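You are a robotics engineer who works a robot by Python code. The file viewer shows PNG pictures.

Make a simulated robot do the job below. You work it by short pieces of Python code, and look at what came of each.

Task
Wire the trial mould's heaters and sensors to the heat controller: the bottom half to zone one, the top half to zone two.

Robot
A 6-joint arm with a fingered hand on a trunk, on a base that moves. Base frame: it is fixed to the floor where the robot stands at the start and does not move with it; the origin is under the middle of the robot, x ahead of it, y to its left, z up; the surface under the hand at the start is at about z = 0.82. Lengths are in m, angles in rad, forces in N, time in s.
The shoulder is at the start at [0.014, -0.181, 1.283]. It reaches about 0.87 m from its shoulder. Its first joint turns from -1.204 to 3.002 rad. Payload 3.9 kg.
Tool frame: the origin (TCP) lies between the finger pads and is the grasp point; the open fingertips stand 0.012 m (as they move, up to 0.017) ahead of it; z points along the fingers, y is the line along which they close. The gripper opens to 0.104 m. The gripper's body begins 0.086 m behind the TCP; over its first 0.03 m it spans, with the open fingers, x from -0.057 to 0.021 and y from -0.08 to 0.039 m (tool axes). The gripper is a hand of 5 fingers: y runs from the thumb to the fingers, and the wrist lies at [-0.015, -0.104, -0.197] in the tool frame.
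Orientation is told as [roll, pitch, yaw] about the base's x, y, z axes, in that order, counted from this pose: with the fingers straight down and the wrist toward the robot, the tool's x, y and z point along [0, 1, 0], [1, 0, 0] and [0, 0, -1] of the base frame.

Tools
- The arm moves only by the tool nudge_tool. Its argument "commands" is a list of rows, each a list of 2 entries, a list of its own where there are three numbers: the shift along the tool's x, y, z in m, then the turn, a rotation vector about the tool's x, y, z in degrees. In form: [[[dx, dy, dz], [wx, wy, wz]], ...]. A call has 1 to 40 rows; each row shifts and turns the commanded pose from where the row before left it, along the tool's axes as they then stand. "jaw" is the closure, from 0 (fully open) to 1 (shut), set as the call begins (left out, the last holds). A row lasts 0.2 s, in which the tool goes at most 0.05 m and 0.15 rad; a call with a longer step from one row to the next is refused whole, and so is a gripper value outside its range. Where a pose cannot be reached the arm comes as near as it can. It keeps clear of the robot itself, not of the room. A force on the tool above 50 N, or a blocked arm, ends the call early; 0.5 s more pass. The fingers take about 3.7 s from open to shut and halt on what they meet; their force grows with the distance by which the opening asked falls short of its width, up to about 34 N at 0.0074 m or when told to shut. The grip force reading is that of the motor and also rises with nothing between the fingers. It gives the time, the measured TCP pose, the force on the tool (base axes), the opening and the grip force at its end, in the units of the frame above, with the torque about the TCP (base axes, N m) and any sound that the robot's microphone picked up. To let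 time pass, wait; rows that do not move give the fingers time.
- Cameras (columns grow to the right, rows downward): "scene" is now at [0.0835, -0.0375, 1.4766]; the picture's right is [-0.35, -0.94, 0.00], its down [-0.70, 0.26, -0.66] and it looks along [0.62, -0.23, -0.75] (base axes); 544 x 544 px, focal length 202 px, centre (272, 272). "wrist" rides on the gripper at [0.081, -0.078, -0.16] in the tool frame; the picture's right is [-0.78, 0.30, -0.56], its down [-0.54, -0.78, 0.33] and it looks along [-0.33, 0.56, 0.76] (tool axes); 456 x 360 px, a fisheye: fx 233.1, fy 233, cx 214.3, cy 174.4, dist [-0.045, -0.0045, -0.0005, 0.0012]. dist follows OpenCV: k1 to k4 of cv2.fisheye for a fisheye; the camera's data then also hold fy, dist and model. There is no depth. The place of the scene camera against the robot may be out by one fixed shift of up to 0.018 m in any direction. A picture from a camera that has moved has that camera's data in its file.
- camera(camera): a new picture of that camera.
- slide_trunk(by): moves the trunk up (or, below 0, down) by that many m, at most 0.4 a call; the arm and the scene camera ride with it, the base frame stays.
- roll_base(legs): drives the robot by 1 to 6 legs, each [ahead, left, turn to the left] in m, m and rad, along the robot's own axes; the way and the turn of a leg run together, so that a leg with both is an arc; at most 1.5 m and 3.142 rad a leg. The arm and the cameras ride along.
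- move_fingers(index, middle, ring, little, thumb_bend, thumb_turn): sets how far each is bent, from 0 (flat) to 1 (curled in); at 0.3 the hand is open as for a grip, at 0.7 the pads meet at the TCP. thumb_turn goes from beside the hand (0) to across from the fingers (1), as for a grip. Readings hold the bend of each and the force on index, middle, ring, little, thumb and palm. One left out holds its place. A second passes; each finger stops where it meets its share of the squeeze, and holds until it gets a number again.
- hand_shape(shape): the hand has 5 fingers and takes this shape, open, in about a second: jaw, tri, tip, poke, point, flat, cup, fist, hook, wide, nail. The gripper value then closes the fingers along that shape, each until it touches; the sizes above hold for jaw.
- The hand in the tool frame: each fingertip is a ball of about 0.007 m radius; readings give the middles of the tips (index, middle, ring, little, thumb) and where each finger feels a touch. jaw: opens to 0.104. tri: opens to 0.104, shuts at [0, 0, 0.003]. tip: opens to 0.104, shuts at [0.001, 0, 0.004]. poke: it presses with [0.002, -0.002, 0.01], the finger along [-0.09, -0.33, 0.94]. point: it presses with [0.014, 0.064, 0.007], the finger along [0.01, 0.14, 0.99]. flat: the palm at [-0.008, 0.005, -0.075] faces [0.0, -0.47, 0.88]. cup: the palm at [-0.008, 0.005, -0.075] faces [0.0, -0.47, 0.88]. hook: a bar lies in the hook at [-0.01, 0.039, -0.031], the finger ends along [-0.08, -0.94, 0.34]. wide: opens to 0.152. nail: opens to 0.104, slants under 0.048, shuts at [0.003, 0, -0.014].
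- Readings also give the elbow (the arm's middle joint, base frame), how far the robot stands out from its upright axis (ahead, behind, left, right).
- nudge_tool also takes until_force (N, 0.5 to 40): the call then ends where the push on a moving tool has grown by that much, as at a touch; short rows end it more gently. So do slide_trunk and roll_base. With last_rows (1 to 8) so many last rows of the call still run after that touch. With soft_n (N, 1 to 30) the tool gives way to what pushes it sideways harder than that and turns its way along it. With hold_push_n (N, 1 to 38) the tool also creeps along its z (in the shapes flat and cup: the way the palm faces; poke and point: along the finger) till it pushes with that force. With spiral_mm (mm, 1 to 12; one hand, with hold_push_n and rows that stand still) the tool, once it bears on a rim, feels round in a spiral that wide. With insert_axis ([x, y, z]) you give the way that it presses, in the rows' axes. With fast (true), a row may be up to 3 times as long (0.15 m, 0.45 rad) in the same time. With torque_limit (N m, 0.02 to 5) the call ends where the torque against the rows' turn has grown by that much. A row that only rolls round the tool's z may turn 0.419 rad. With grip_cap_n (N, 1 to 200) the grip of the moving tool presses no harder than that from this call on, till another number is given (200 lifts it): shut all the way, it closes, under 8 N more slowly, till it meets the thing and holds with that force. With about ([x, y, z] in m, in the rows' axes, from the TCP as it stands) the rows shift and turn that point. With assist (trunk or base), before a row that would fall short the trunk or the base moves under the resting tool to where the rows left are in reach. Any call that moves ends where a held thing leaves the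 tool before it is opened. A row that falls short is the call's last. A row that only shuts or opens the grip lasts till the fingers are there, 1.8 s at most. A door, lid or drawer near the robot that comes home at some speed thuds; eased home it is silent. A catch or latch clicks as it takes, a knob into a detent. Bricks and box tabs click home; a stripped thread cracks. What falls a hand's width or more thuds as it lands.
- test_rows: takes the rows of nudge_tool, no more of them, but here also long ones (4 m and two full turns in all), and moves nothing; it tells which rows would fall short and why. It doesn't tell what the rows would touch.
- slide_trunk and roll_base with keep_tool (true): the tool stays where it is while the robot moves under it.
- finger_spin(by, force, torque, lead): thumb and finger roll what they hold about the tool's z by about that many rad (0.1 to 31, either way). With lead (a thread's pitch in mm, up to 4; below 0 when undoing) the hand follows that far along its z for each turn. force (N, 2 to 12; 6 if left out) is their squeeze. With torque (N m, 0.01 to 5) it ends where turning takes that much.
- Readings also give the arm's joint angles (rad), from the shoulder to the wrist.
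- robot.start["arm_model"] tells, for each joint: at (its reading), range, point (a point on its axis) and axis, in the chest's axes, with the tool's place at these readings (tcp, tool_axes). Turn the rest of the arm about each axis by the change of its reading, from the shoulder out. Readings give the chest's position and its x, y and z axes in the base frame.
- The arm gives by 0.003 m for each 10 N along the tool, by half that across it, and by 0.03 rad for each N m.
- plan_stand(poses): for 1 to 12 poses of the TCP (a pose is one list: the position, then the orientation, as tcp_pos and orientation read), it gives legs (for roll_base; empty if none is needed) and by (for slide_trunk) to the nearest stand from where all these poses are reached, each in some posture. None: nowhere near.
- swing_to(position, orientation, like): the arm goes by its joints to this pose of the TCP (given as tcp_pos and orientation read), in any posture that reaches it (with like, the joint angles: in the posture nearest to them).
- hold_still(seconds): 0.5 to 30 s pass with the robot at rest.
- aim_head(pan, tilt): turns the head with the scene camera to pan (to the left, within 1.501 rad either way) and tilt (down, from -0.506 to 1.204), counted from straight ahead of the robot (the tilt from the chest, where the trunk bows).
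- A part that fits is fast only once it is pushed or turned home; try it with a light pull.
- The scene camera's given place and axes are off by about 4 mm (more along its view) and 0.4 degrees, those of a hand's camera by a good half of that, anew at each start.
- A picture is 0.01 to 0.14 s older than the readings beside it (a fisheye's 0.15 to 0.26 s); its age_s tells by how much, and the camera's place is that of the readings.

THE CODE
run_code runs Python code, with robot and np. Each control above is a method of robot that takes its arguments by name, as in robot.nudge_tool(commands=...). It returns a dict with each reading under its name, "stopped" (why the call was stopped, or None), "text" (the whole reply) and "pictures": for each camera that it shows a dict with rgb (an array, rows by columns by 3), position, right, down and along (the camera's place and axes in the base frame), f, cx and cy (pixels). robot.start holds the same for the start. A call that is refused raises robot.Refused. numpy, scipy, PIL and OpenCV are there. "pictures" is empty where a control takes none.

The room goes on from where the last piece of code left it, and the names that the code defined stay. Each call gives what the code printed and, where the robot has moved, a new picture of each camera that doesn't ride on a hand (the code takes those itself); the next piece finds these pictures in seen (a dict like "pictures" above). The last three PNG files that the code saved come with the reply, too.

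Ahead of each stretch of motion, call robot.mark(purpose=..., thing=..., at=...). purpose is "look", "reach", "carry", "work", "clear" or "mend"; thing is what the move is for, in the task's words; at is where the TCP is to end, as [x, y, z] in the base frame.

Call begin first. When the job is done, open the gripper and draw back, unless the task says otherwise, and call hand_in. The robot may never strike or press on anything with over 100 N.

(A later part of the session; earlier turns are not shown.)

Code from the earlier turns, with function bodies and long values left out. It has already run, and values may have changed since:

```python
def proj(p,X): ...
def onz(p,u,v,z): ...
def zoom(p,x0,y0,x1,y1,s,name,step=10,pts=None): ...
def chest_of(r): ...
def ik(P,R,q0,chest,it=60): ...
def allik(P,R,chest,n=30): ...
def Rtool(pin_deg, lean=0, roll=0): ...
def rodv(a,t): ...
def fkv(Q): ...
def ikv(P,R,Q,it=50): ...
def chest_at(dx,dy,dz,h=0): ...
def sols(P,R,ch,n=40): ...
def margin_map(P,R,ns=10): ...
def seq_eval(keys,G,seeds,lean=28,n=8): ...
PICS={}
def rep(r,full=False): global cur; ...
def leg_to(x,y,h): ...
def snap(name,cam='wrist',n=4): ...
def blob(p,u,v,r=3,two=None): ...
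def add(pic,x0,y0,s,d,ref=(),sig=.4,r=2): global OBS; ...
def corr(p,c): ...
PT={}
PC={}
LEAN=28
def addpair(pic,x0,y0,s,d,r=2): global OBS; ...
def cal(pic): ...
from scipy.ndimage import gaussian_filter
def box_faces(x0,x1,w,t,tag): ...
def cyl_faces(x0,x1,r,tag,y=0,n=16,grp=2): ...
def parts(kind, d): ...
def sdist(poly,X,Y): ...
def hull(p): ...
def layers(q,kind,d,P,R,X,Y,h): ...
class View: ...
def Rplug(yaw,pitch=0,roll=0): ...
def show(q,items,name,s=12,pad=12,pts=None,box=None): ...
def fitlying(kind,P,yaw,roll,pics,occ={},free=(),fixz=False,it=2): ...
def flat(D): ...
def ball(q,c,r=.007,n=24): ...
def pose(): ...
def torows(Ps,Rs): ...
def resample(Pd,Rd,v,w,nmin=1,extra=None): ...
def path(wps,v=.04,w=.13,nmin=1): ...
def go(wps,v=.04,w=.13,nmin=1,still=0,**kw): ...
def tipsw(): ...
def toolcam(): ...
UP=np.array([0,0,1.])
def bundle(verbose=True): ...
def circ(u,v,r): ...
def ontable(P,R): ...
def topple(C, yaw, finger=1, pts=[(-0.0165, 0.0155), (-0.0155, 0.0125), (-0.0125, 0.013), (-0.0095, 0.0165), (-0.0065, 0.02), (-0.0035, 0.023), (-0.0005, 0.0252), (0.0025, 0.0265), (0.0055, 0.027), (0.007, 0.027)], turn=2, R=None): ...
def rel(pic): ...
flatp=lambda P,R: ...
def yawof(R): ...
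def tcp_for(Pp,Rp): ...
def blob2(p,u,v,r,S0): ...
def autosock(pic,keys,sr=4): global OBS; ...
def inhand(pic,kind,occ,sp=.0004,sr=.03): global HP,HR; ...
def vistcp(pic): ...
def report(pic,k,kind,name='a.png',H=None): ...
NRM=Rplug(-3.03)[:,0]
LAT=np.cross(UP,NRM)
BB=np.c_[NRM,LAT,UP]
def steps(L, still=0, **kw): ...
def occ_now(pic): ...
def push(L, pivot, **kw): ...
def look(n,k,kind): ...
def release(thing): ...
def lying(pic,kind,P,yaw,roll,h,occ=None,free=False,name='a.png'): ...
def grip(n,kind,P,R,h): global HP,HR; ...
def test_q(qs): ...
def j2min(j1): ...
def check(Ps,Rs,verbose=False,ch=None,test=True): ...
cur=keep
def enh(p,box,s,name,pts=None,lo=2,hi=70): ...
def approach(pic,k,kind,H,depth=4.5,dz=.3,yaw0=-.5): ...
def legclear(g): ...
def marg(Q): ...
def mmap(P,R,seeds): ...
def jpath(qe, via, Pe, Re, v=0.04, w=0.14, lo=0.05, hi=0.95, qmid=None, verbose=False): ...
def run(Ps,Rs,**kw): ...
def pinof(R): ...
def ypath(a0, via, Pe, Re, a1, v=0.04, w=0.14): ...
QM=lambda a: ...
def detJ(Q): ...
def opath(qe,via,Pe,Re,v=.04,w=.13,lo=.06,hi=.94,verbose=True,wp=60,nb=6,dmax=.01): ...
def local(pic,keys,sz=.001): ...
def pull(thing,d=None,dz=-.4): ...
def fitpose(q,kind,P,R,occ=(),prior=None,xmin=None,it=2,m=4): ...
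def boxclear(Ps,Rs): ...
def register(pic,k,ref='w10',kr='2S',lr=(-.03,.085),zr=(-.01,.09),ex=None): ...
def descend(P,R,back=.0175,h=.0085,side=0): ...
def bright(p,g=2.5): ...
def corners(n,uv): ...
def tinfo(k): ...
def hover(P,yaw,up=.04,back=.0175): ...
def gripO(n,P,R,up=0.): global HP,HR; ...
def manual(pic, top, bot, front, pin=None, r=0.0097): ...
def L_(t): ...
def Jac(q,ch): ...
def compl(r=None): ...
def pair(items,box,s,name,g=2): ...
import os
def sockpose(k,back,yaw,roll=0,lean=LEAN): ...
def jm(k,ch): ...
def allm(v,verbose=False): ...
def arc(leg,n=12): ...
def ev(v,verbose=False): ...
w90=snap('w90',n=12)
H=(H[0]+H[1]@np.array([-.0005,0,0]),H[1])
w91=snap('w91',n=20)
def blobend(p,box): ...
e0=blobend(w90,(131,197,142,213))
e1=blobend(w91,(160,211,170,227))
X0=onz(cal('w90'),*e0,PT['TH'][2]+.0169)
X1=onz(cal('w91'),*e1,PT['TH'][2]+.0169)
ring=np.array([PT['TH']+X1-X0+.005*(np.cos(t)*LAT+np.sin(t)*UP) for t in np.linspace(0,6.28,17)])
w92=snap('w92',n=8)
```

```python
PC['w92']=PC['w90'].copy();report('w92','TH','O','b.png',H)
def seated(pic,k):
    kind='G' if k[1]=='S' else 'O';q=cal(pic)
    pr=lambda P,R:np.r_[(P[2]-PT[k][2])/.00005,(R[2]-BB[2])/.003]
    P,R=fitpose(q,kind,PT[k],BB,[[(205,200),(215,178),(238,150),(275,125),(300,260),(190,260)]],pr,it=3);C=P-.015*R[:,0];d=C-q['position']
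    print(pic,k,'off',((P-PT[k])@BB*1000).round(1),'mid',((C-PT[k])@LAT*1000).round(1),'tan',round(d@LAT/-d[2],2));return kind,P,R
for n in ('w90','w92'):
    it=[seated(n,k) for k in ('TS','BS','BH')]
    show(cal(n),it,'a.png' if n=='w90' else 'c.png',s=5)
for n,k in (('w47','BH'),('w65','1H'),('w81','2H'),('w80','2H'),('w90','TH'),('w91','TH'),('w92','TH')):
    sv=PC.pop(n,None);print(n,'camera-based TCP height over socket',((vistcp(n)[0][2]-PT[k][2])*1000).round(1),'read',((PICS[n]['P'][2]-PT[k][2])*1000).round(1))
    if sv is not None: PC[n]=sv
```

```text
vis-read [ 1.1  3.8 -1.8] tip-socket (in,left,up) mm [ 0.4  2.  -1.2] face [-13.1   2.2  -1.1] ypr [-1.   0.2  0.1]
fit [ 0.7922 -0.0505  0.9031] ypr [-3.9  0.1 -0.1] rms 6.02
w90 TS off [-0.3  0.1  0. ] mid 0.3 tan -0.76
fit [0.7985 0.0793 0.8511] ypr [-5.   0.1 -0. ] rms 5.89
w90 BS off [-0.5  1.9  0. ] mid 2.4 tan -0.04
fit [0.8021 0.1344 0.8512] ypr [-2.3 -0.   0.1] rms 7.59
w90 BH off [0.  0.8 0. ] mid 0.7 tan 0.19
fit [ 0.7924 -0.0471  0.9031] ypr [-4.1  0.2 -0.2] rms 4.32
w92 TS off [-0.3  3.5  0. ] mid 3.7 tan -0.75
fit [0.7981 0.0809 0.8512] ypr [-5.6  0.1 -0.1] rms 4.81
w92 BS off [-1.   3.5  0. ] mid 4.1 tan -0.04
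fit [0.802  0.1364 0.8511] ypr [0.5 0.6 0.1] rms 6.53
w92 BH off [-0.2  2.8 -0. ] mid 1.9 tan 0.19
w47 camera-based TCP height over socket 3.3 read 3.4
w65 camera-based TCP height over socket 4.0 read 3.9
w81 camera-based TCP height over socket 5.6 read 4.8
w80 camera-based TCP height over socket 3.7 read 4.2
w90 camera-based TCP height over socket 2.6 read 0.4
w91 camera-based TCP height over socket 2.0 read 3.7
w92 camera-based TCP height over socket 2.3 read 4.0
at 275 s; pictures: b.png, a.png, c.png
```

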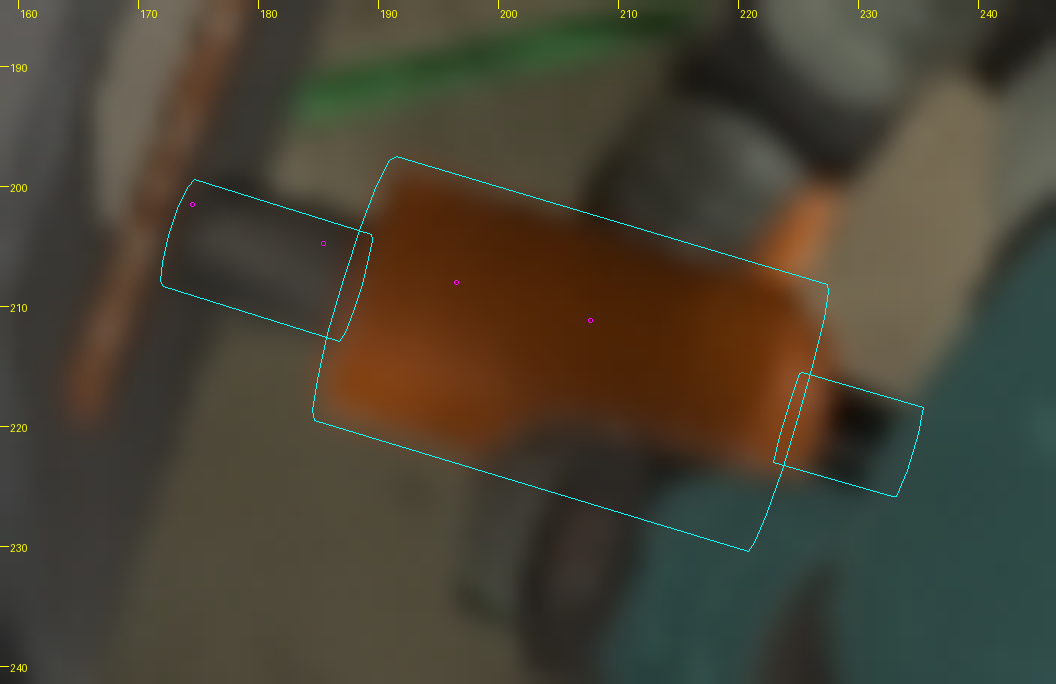

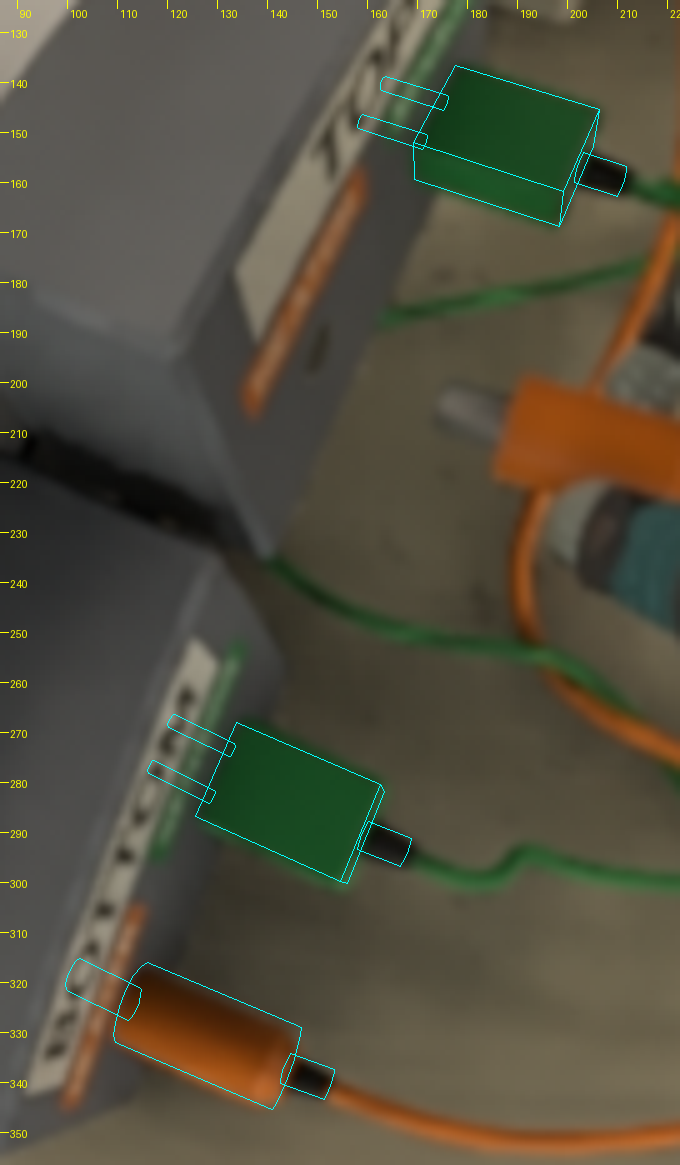

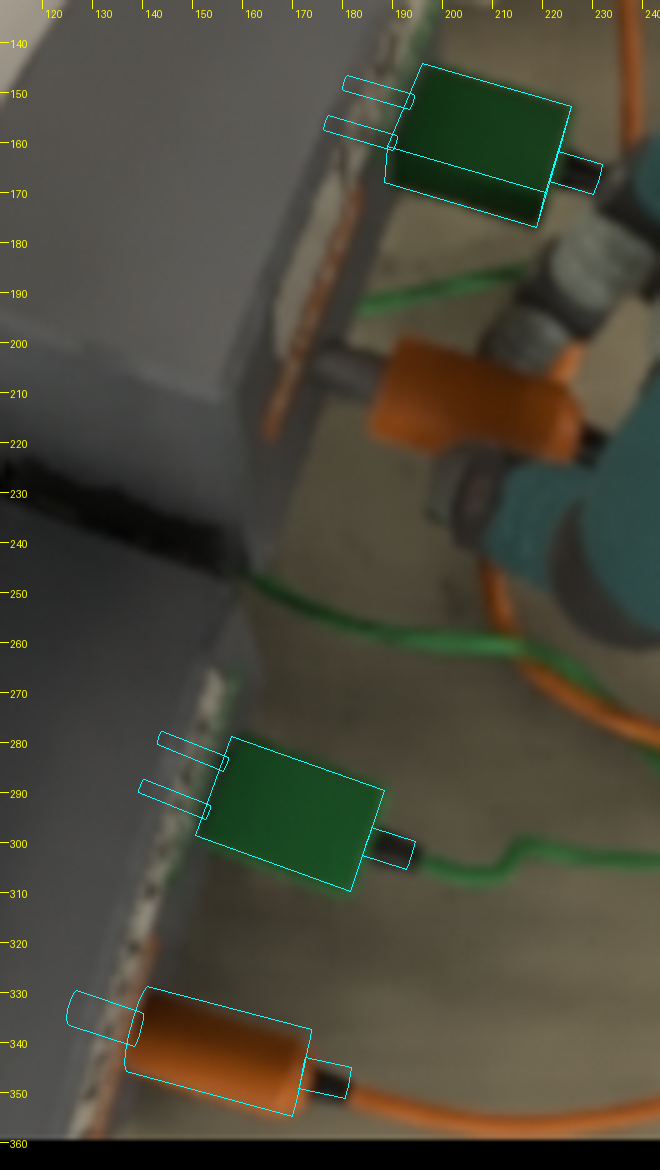

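```python
steps([(-.8,0,.7),(0,.1,.8),(.3,.2,.7),(.8,.1,.4),(1.2,0,0),(1.,0,0)],until_force=3.5);tinfo('TH')
w93=snap('w93',n=8);pair([w92,w93],(160,188,200,225),15,'a.png',2.4);os.remove('tmp.png');print(((vistcp('w93')[0][2]-PT['TH'][2])*1000).round(1))
```

```text
t 276.7 stop None P [0.7631, 0.0078, 0.9084] o [0.478, -0.002, -1.681] F [-2.2, 0.8, -0.2] M [-0.01, -0.01, 0.01] w 0.0113 g 34.0 ff [28.7, 0.1, 0.0, 0.1, 28.8, 0.0] q [0.501, 0.14, 0.0, 1.047, -0.651, -1.705, 2.447] {'touch': [[0.0001, 0.01, 0.0037], None, None, None, [0.0001, -0.0087, 0.0035]], "joints allow a turn about the tool's z of": [0.698, -5.236]}
   moved [2.5 1.7 1.3] tips [0.0016, 0.0129, 0.0039] [0.0009, -0.0125, 0.0025]
   tips [[-30.0, -12.5, 2.6], [-29.8, 12.9, 3.5]] touch [[-1.3, 3.0, -0.5], [-0.5, -3.8, -1.2]] F [-2.2  0.7 -0.2] None
6.6
at 277 s; pictures: scene, a.png
```

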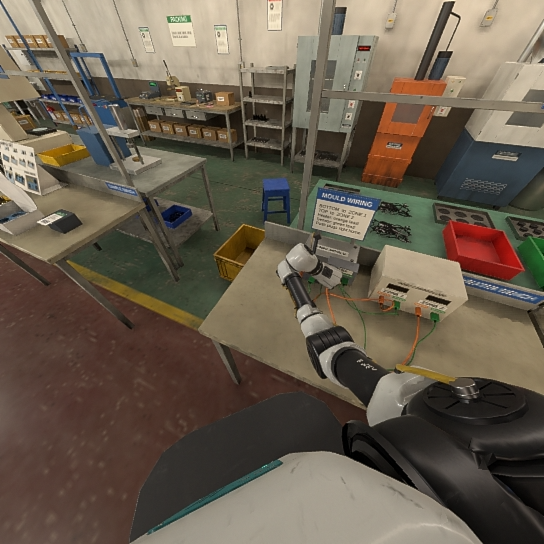

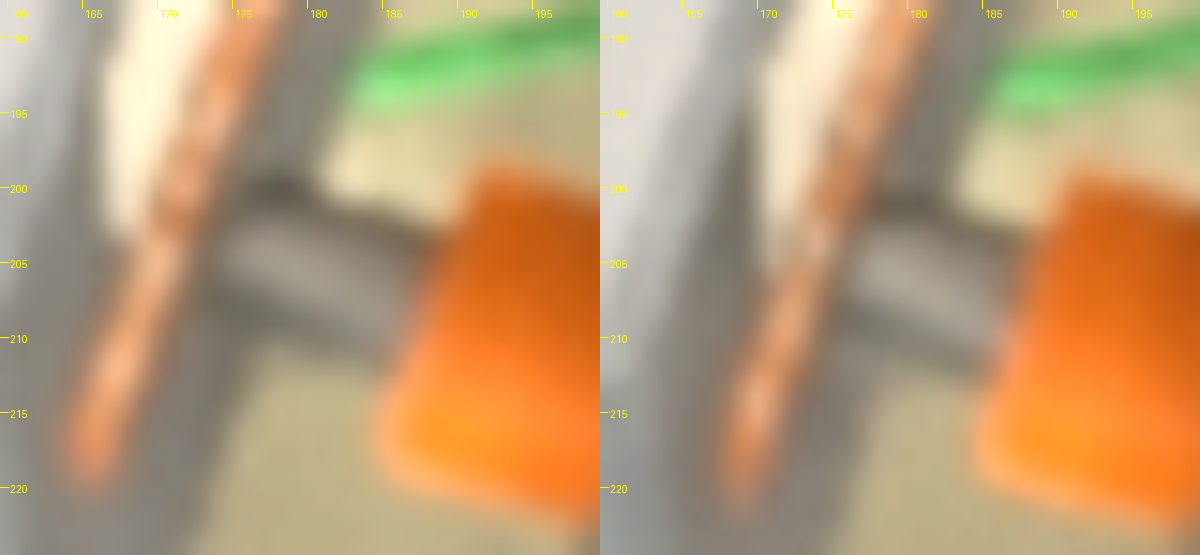

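```python
push([(2,.5,.1,-1.),(2.1,.5,.2,-1.2),(2.1,.4,.2,-1.),(2.1,.3,.2,-.7),(2.1,.2,.2,-.5),(1.8,.2,0,-.3),(2,.3,0,-.3),(2,.3,.1,-.3),(2,.3,.1,-.3),(1.8,.4,.2,-.3),(1.5,.4,.2,0),(1.2,.4,.2,0)],PT['TH'],until_force=17.5);tinfo('TH')
w94=snap('w94',n=8);pair([w93,w94],(165,180,245,240),8,'a.png',2.);os.remove('tmp.png')
```

```text
t 279.6 stop None P [0.7792, 0.0115, 0.9096] o [0.471, -0.006, -1.793] F [-16.1, -0.9, -0.5] M [-0.01, 0.02, -0.22] w 0.0133 g 33.3 ff [27.9, 0.1, 0.0, 0.0, 25.2, 0.0] q [0.648, 0.145, 0.0, 0.799, -0.632, -1.696, 2.569] {'touch': [[-0.0017, 0.0154, 0.0041], None, None, None, [-0.0053, -0.0033, 0.001]], "joints allow a turn about the tool's z of": [0.524, -5.236], 'heard': 'snap'}
   moved [15.9  4.5  1.2] tips [-0.001, 0.0182, 0.0039] [-0.0054, -0.0068, 0.0]
   tips [[-18.8, -13.0, 2.7], [-20.2, 12.6, 4.0]] touch [[-0.1, 2.8, -0.5], [-0.1, -3.5, -0.8]] F [-16.   -1.7  -0.5] snap
at 280 s; pictures: scene, a.png
```

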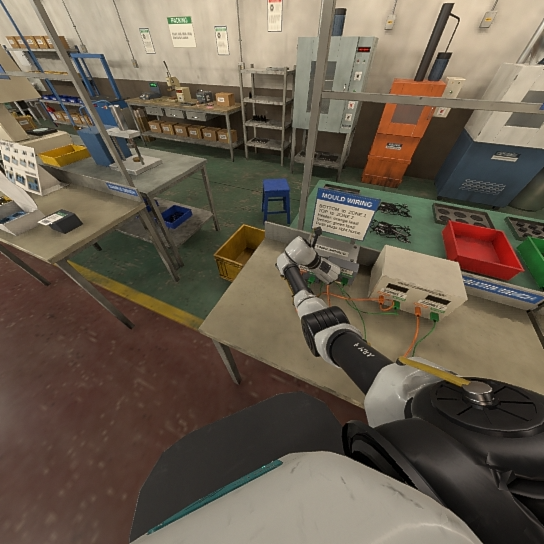

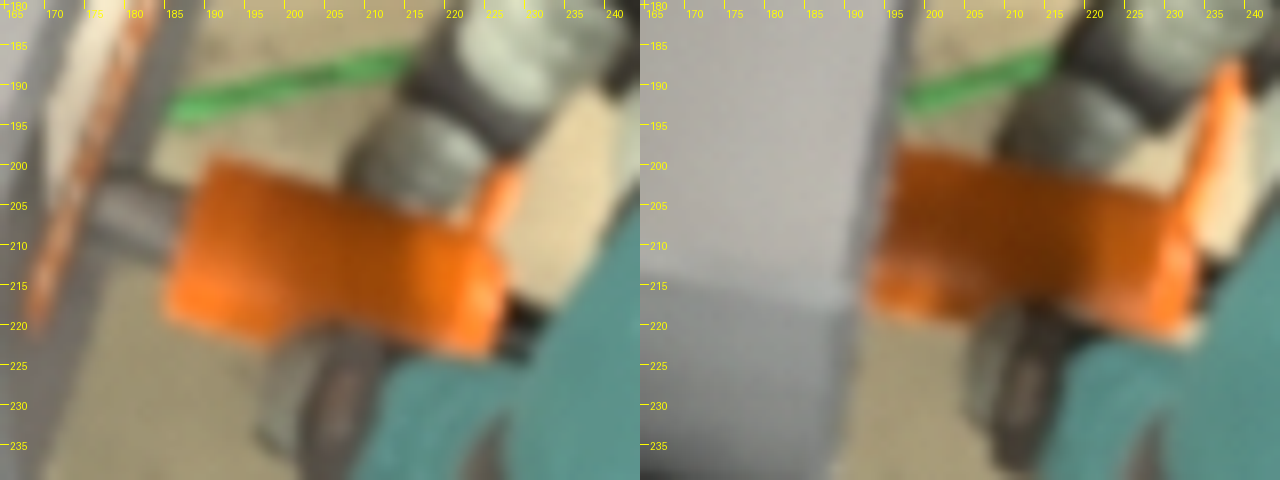

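```python
robot.mark(purpose='work',thing='light pull on the TOP heater plug',at=(pose()[0]-.004*NRM).tolist())
push([(-14.2*f,-3.5*f,-3.2*f,0) for f in (.2,.26,.24,.15,.1,.05)]+[(0,0,0,0)]*2,PT['TH']);tinfo('TH')
F=BB.T@np.array(cur['mean force'])
if F[0]<2.3 and not cur.get('heard'):
    steps([(-(3.8-F[0])*.6,0,0)],still=2);tinfo('TH');F=BB.T@np.array(cur['mean force'])
w95=snap('w95',n=10);pair([w94,w95],(175,188,215,228),15,'a.png',2.2);os.remove('tmp.png')
```

```text
t 281.4 stop None P [0.7747, 0.0108, 0.9087] o [0.484, 0.003, -1.782] F [4.9, 1.1, 0.3] M [-0.01, -0.04, 0.06] w 0.0137 g 34.1 ff [27.6, 0.0, 0.0, 0.0, 28.7, 0.1] q [0.597, 0.141, 0.0, 0.892, -0.641, -1.714, 2.555] {'mean force': [5.49, 1.74, -0.04], 'touch': [[0.0004, 0.014, 0.0033], None, None, None, [-0.002, -0.0036, 0.0023]], "joints allow a turn about the tool's z of": [0.524, -5.411]}
   moved [-4.5 -0.9 -0.9] tips [0.0009, 0.018, 0.0038] [-0.0014, -0.0084, 0.0009]
   tips [[-21.4, -14.0, 2.6], [-20.6, 12.6, 4.2]] touch [[-0.0, 4.1, 0.2], [-0.6, -4.8, -1.5]] F [ 5.4  2.  -0. ] None
at 281 s; pictures: scene, a.png
```

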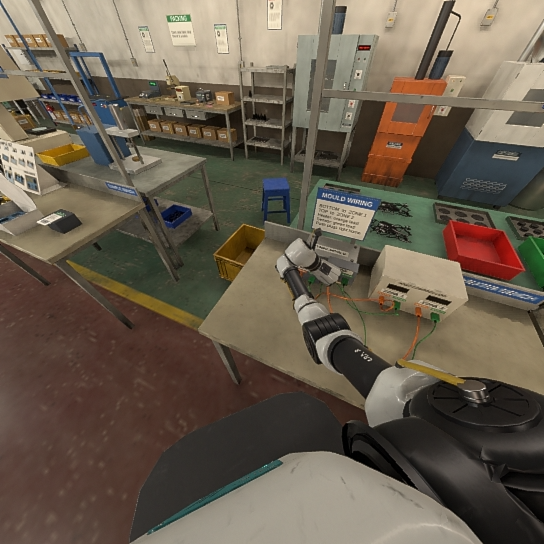

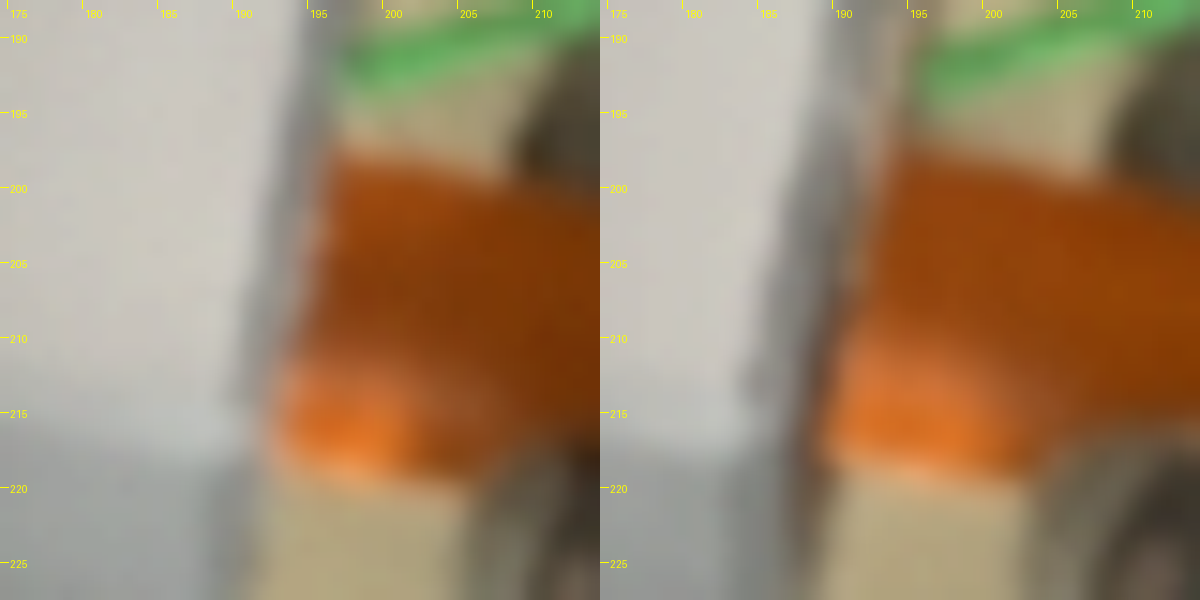

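```python
Pe,Re=np.array([.57,-.05,.98]),Rtool(50,LEAN)
robot.mark(purpose='clear',thing='the TOP heater plug',at=Pe.tolist())
off=(cur['fingertips'][0][1]+cur['fingertips'][4][1])*500-1.2
steps([(0,-off*f,1.*f) for f in (.15,.3,.3,.25)],jaw=.70);tinfo('TH')
w96=snap('w96',n=8);P0,_=pose()
qe,e=ik(Pe,Re,[-.6,.25,0,2.2,-.4,-1.05,1.65],chest_of(cur));print(qe,e,marg(qe))
pp=opath(qe,[P0-.022*NRM+.032*UP,np.array([.67,-.012,.965])],Pe,Re,dmax=.008,v=.035,w=.11,lo=.12);ok=check(*pp);bc=boxclear(*pp)
if ok and bc>=6 and max(cur['finger forces'])<1:
    run(*pp,jaw=0.)
    w97=snap('w97',n=10);s20=snap('s20',cam='scene',n=8)
    zoom(bright(w97,1.3),0,0,456,360,2.5,'b.png',step=20);zoom(s20,270,225,480,405,6,'c.png')
zoom(bright(w96,2.),160,130,250,240,9,'a.png')
```

```text
t 284.8 stop None P [0.7711, 0.0043, 0.9105] o [0.484, 0.003, -1.782] F [0.6, -0.1, 0.2] M [-0.02, -0.02, -0.01] w 0.0334 g 0.0 ff [0.1, 0.0, 0.0, 0.0, 0.0, 0.1] q [0.574, 0.147, 0.0, 0.932, -0.634, -1.728, 2.541] {"joints allow a turn about the tool's z of": [0.524, -5.411]}
   moved [-3.3 -6.7  1.8] tips [0.0004, 0.0233, 0.0036] [-0.0004, -0.0238, 0.0024]
   tips [[-26.0, -25.8, 4.3], [-19.8, 20.9, 5.2]] touch [None, None] F [ 0.6 -0.1  0.2] None
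[-0.4961  0.3588  0.      2.3752 -0.374  -1.4612  1.7937] 4.303064620786158e-06 [0.1381]
det ends [-0.0396 -0.0078] min 0.0078 margin 0.14 dev 0.002
0 [0.771 0.004 0.91 ] pin -12 0 roll 0 zmin 0.9 xmax 0.785
1 [0.768 0.004 0.918] pin -11 0 roll 1 zmin 0.908 xmax 0.778
2 [0.759 0.006 0.935] pin -7 0 roll 1 zmin 0.923 xmax 0.768
3 [0.747 0.005 0.943] pin -1 0 roll 2 zmin 0.932 xmax 0.753
6 [ 0.699 -0.004  0.96 ] pin 17 1 roll 2 zmin 0.948 xmax 0.712
9 [ 0.642 -0.021  0.97 ] pin 35 1 roll 2 zmin 0.959 xmax 0.661
11 [ 0.6   -0.037  0.976] pin 46 0 roll 0 zmin 0.966 xmax 0.622
12 [ 0.58  -0.045  0.979] pin 49 0 roll 0 zmin 0.969 xmax 0.602
13 [ 0.57 -0.05  0.98] pin 50 0 roll 0 zmin 0.969 xmax 0.593
rows 13 margins [0.28, 0.27, 0.24, 0.24, 0.26, 0.27, 0.24, 0.21, 0.21, 0.23, 0.26, 0.24, 0.17, 0.14] err 0.0 maxdq 0.16 qend [-0.5   0.36  2.38 -0.37 -1.46  1.79]
  test: every row is in reach
box clearance mm [10, 14, 25, 37, 48, 62, 77, 94, 111, 127, 144, 166, 185, 195]
t 288.6 stop None P [0.5708, -0.0488, 0.9797] o [0.487, -0.003, -0.699] F [0.4, 0.3, 0.4] M [0.0, 0.02, 0.03] w 0.0946 g 0.1 ff [0.0, 0.0, 0.0, 0.1, 0.0, 0.1] q [-0.469, 0.304, 0.0, 2.368, -0.407, -1.464, 1.742] {"joints allow a turn about the tool's z of": [0.524, -0.698]}
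   miss mm [ 0.8  1.2 -0.3] deg [-0.18 -0.07 -0.05]
at 290 s; pictures: scene, b.png, c.png, a.png
```

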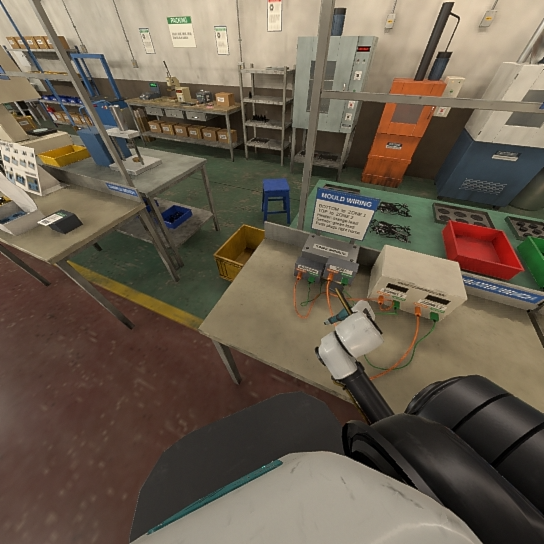

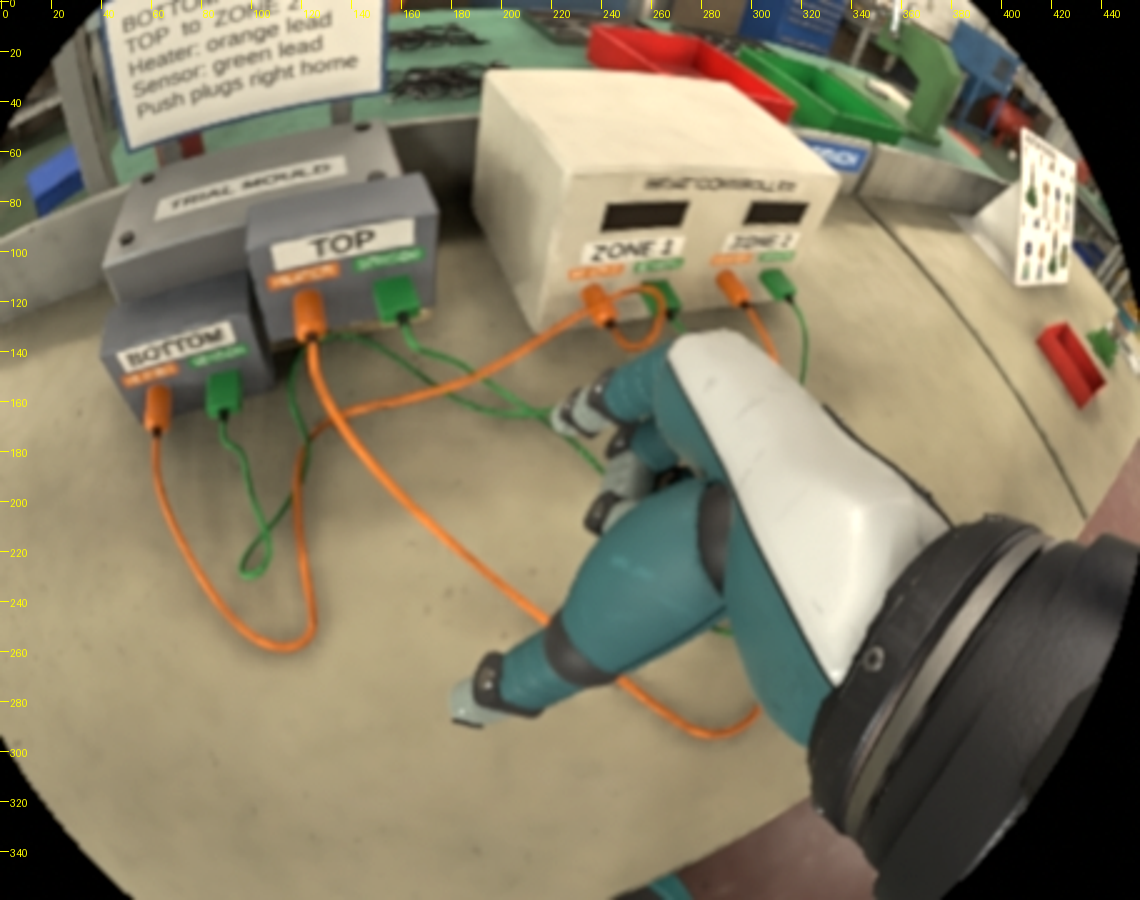

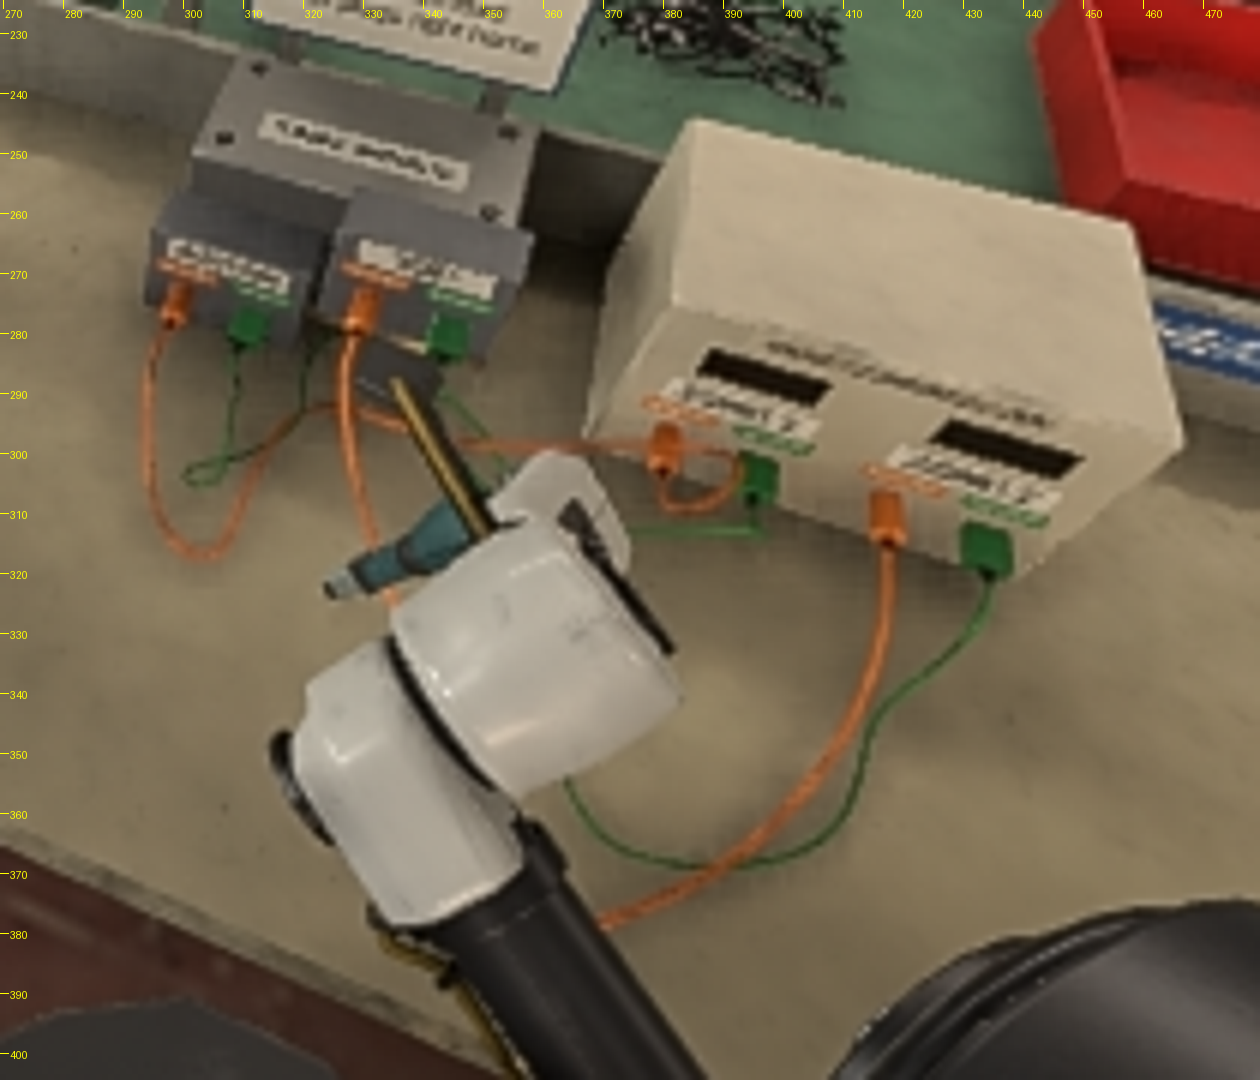

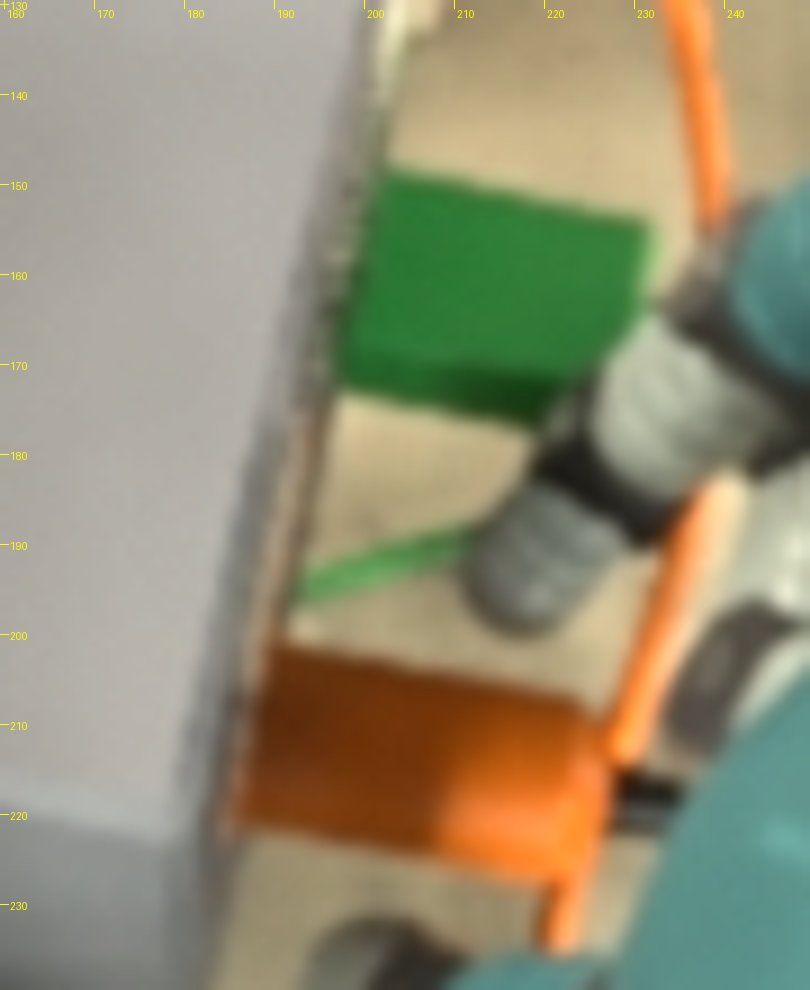

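Request:
hand_in()

```text
Handed in.
```

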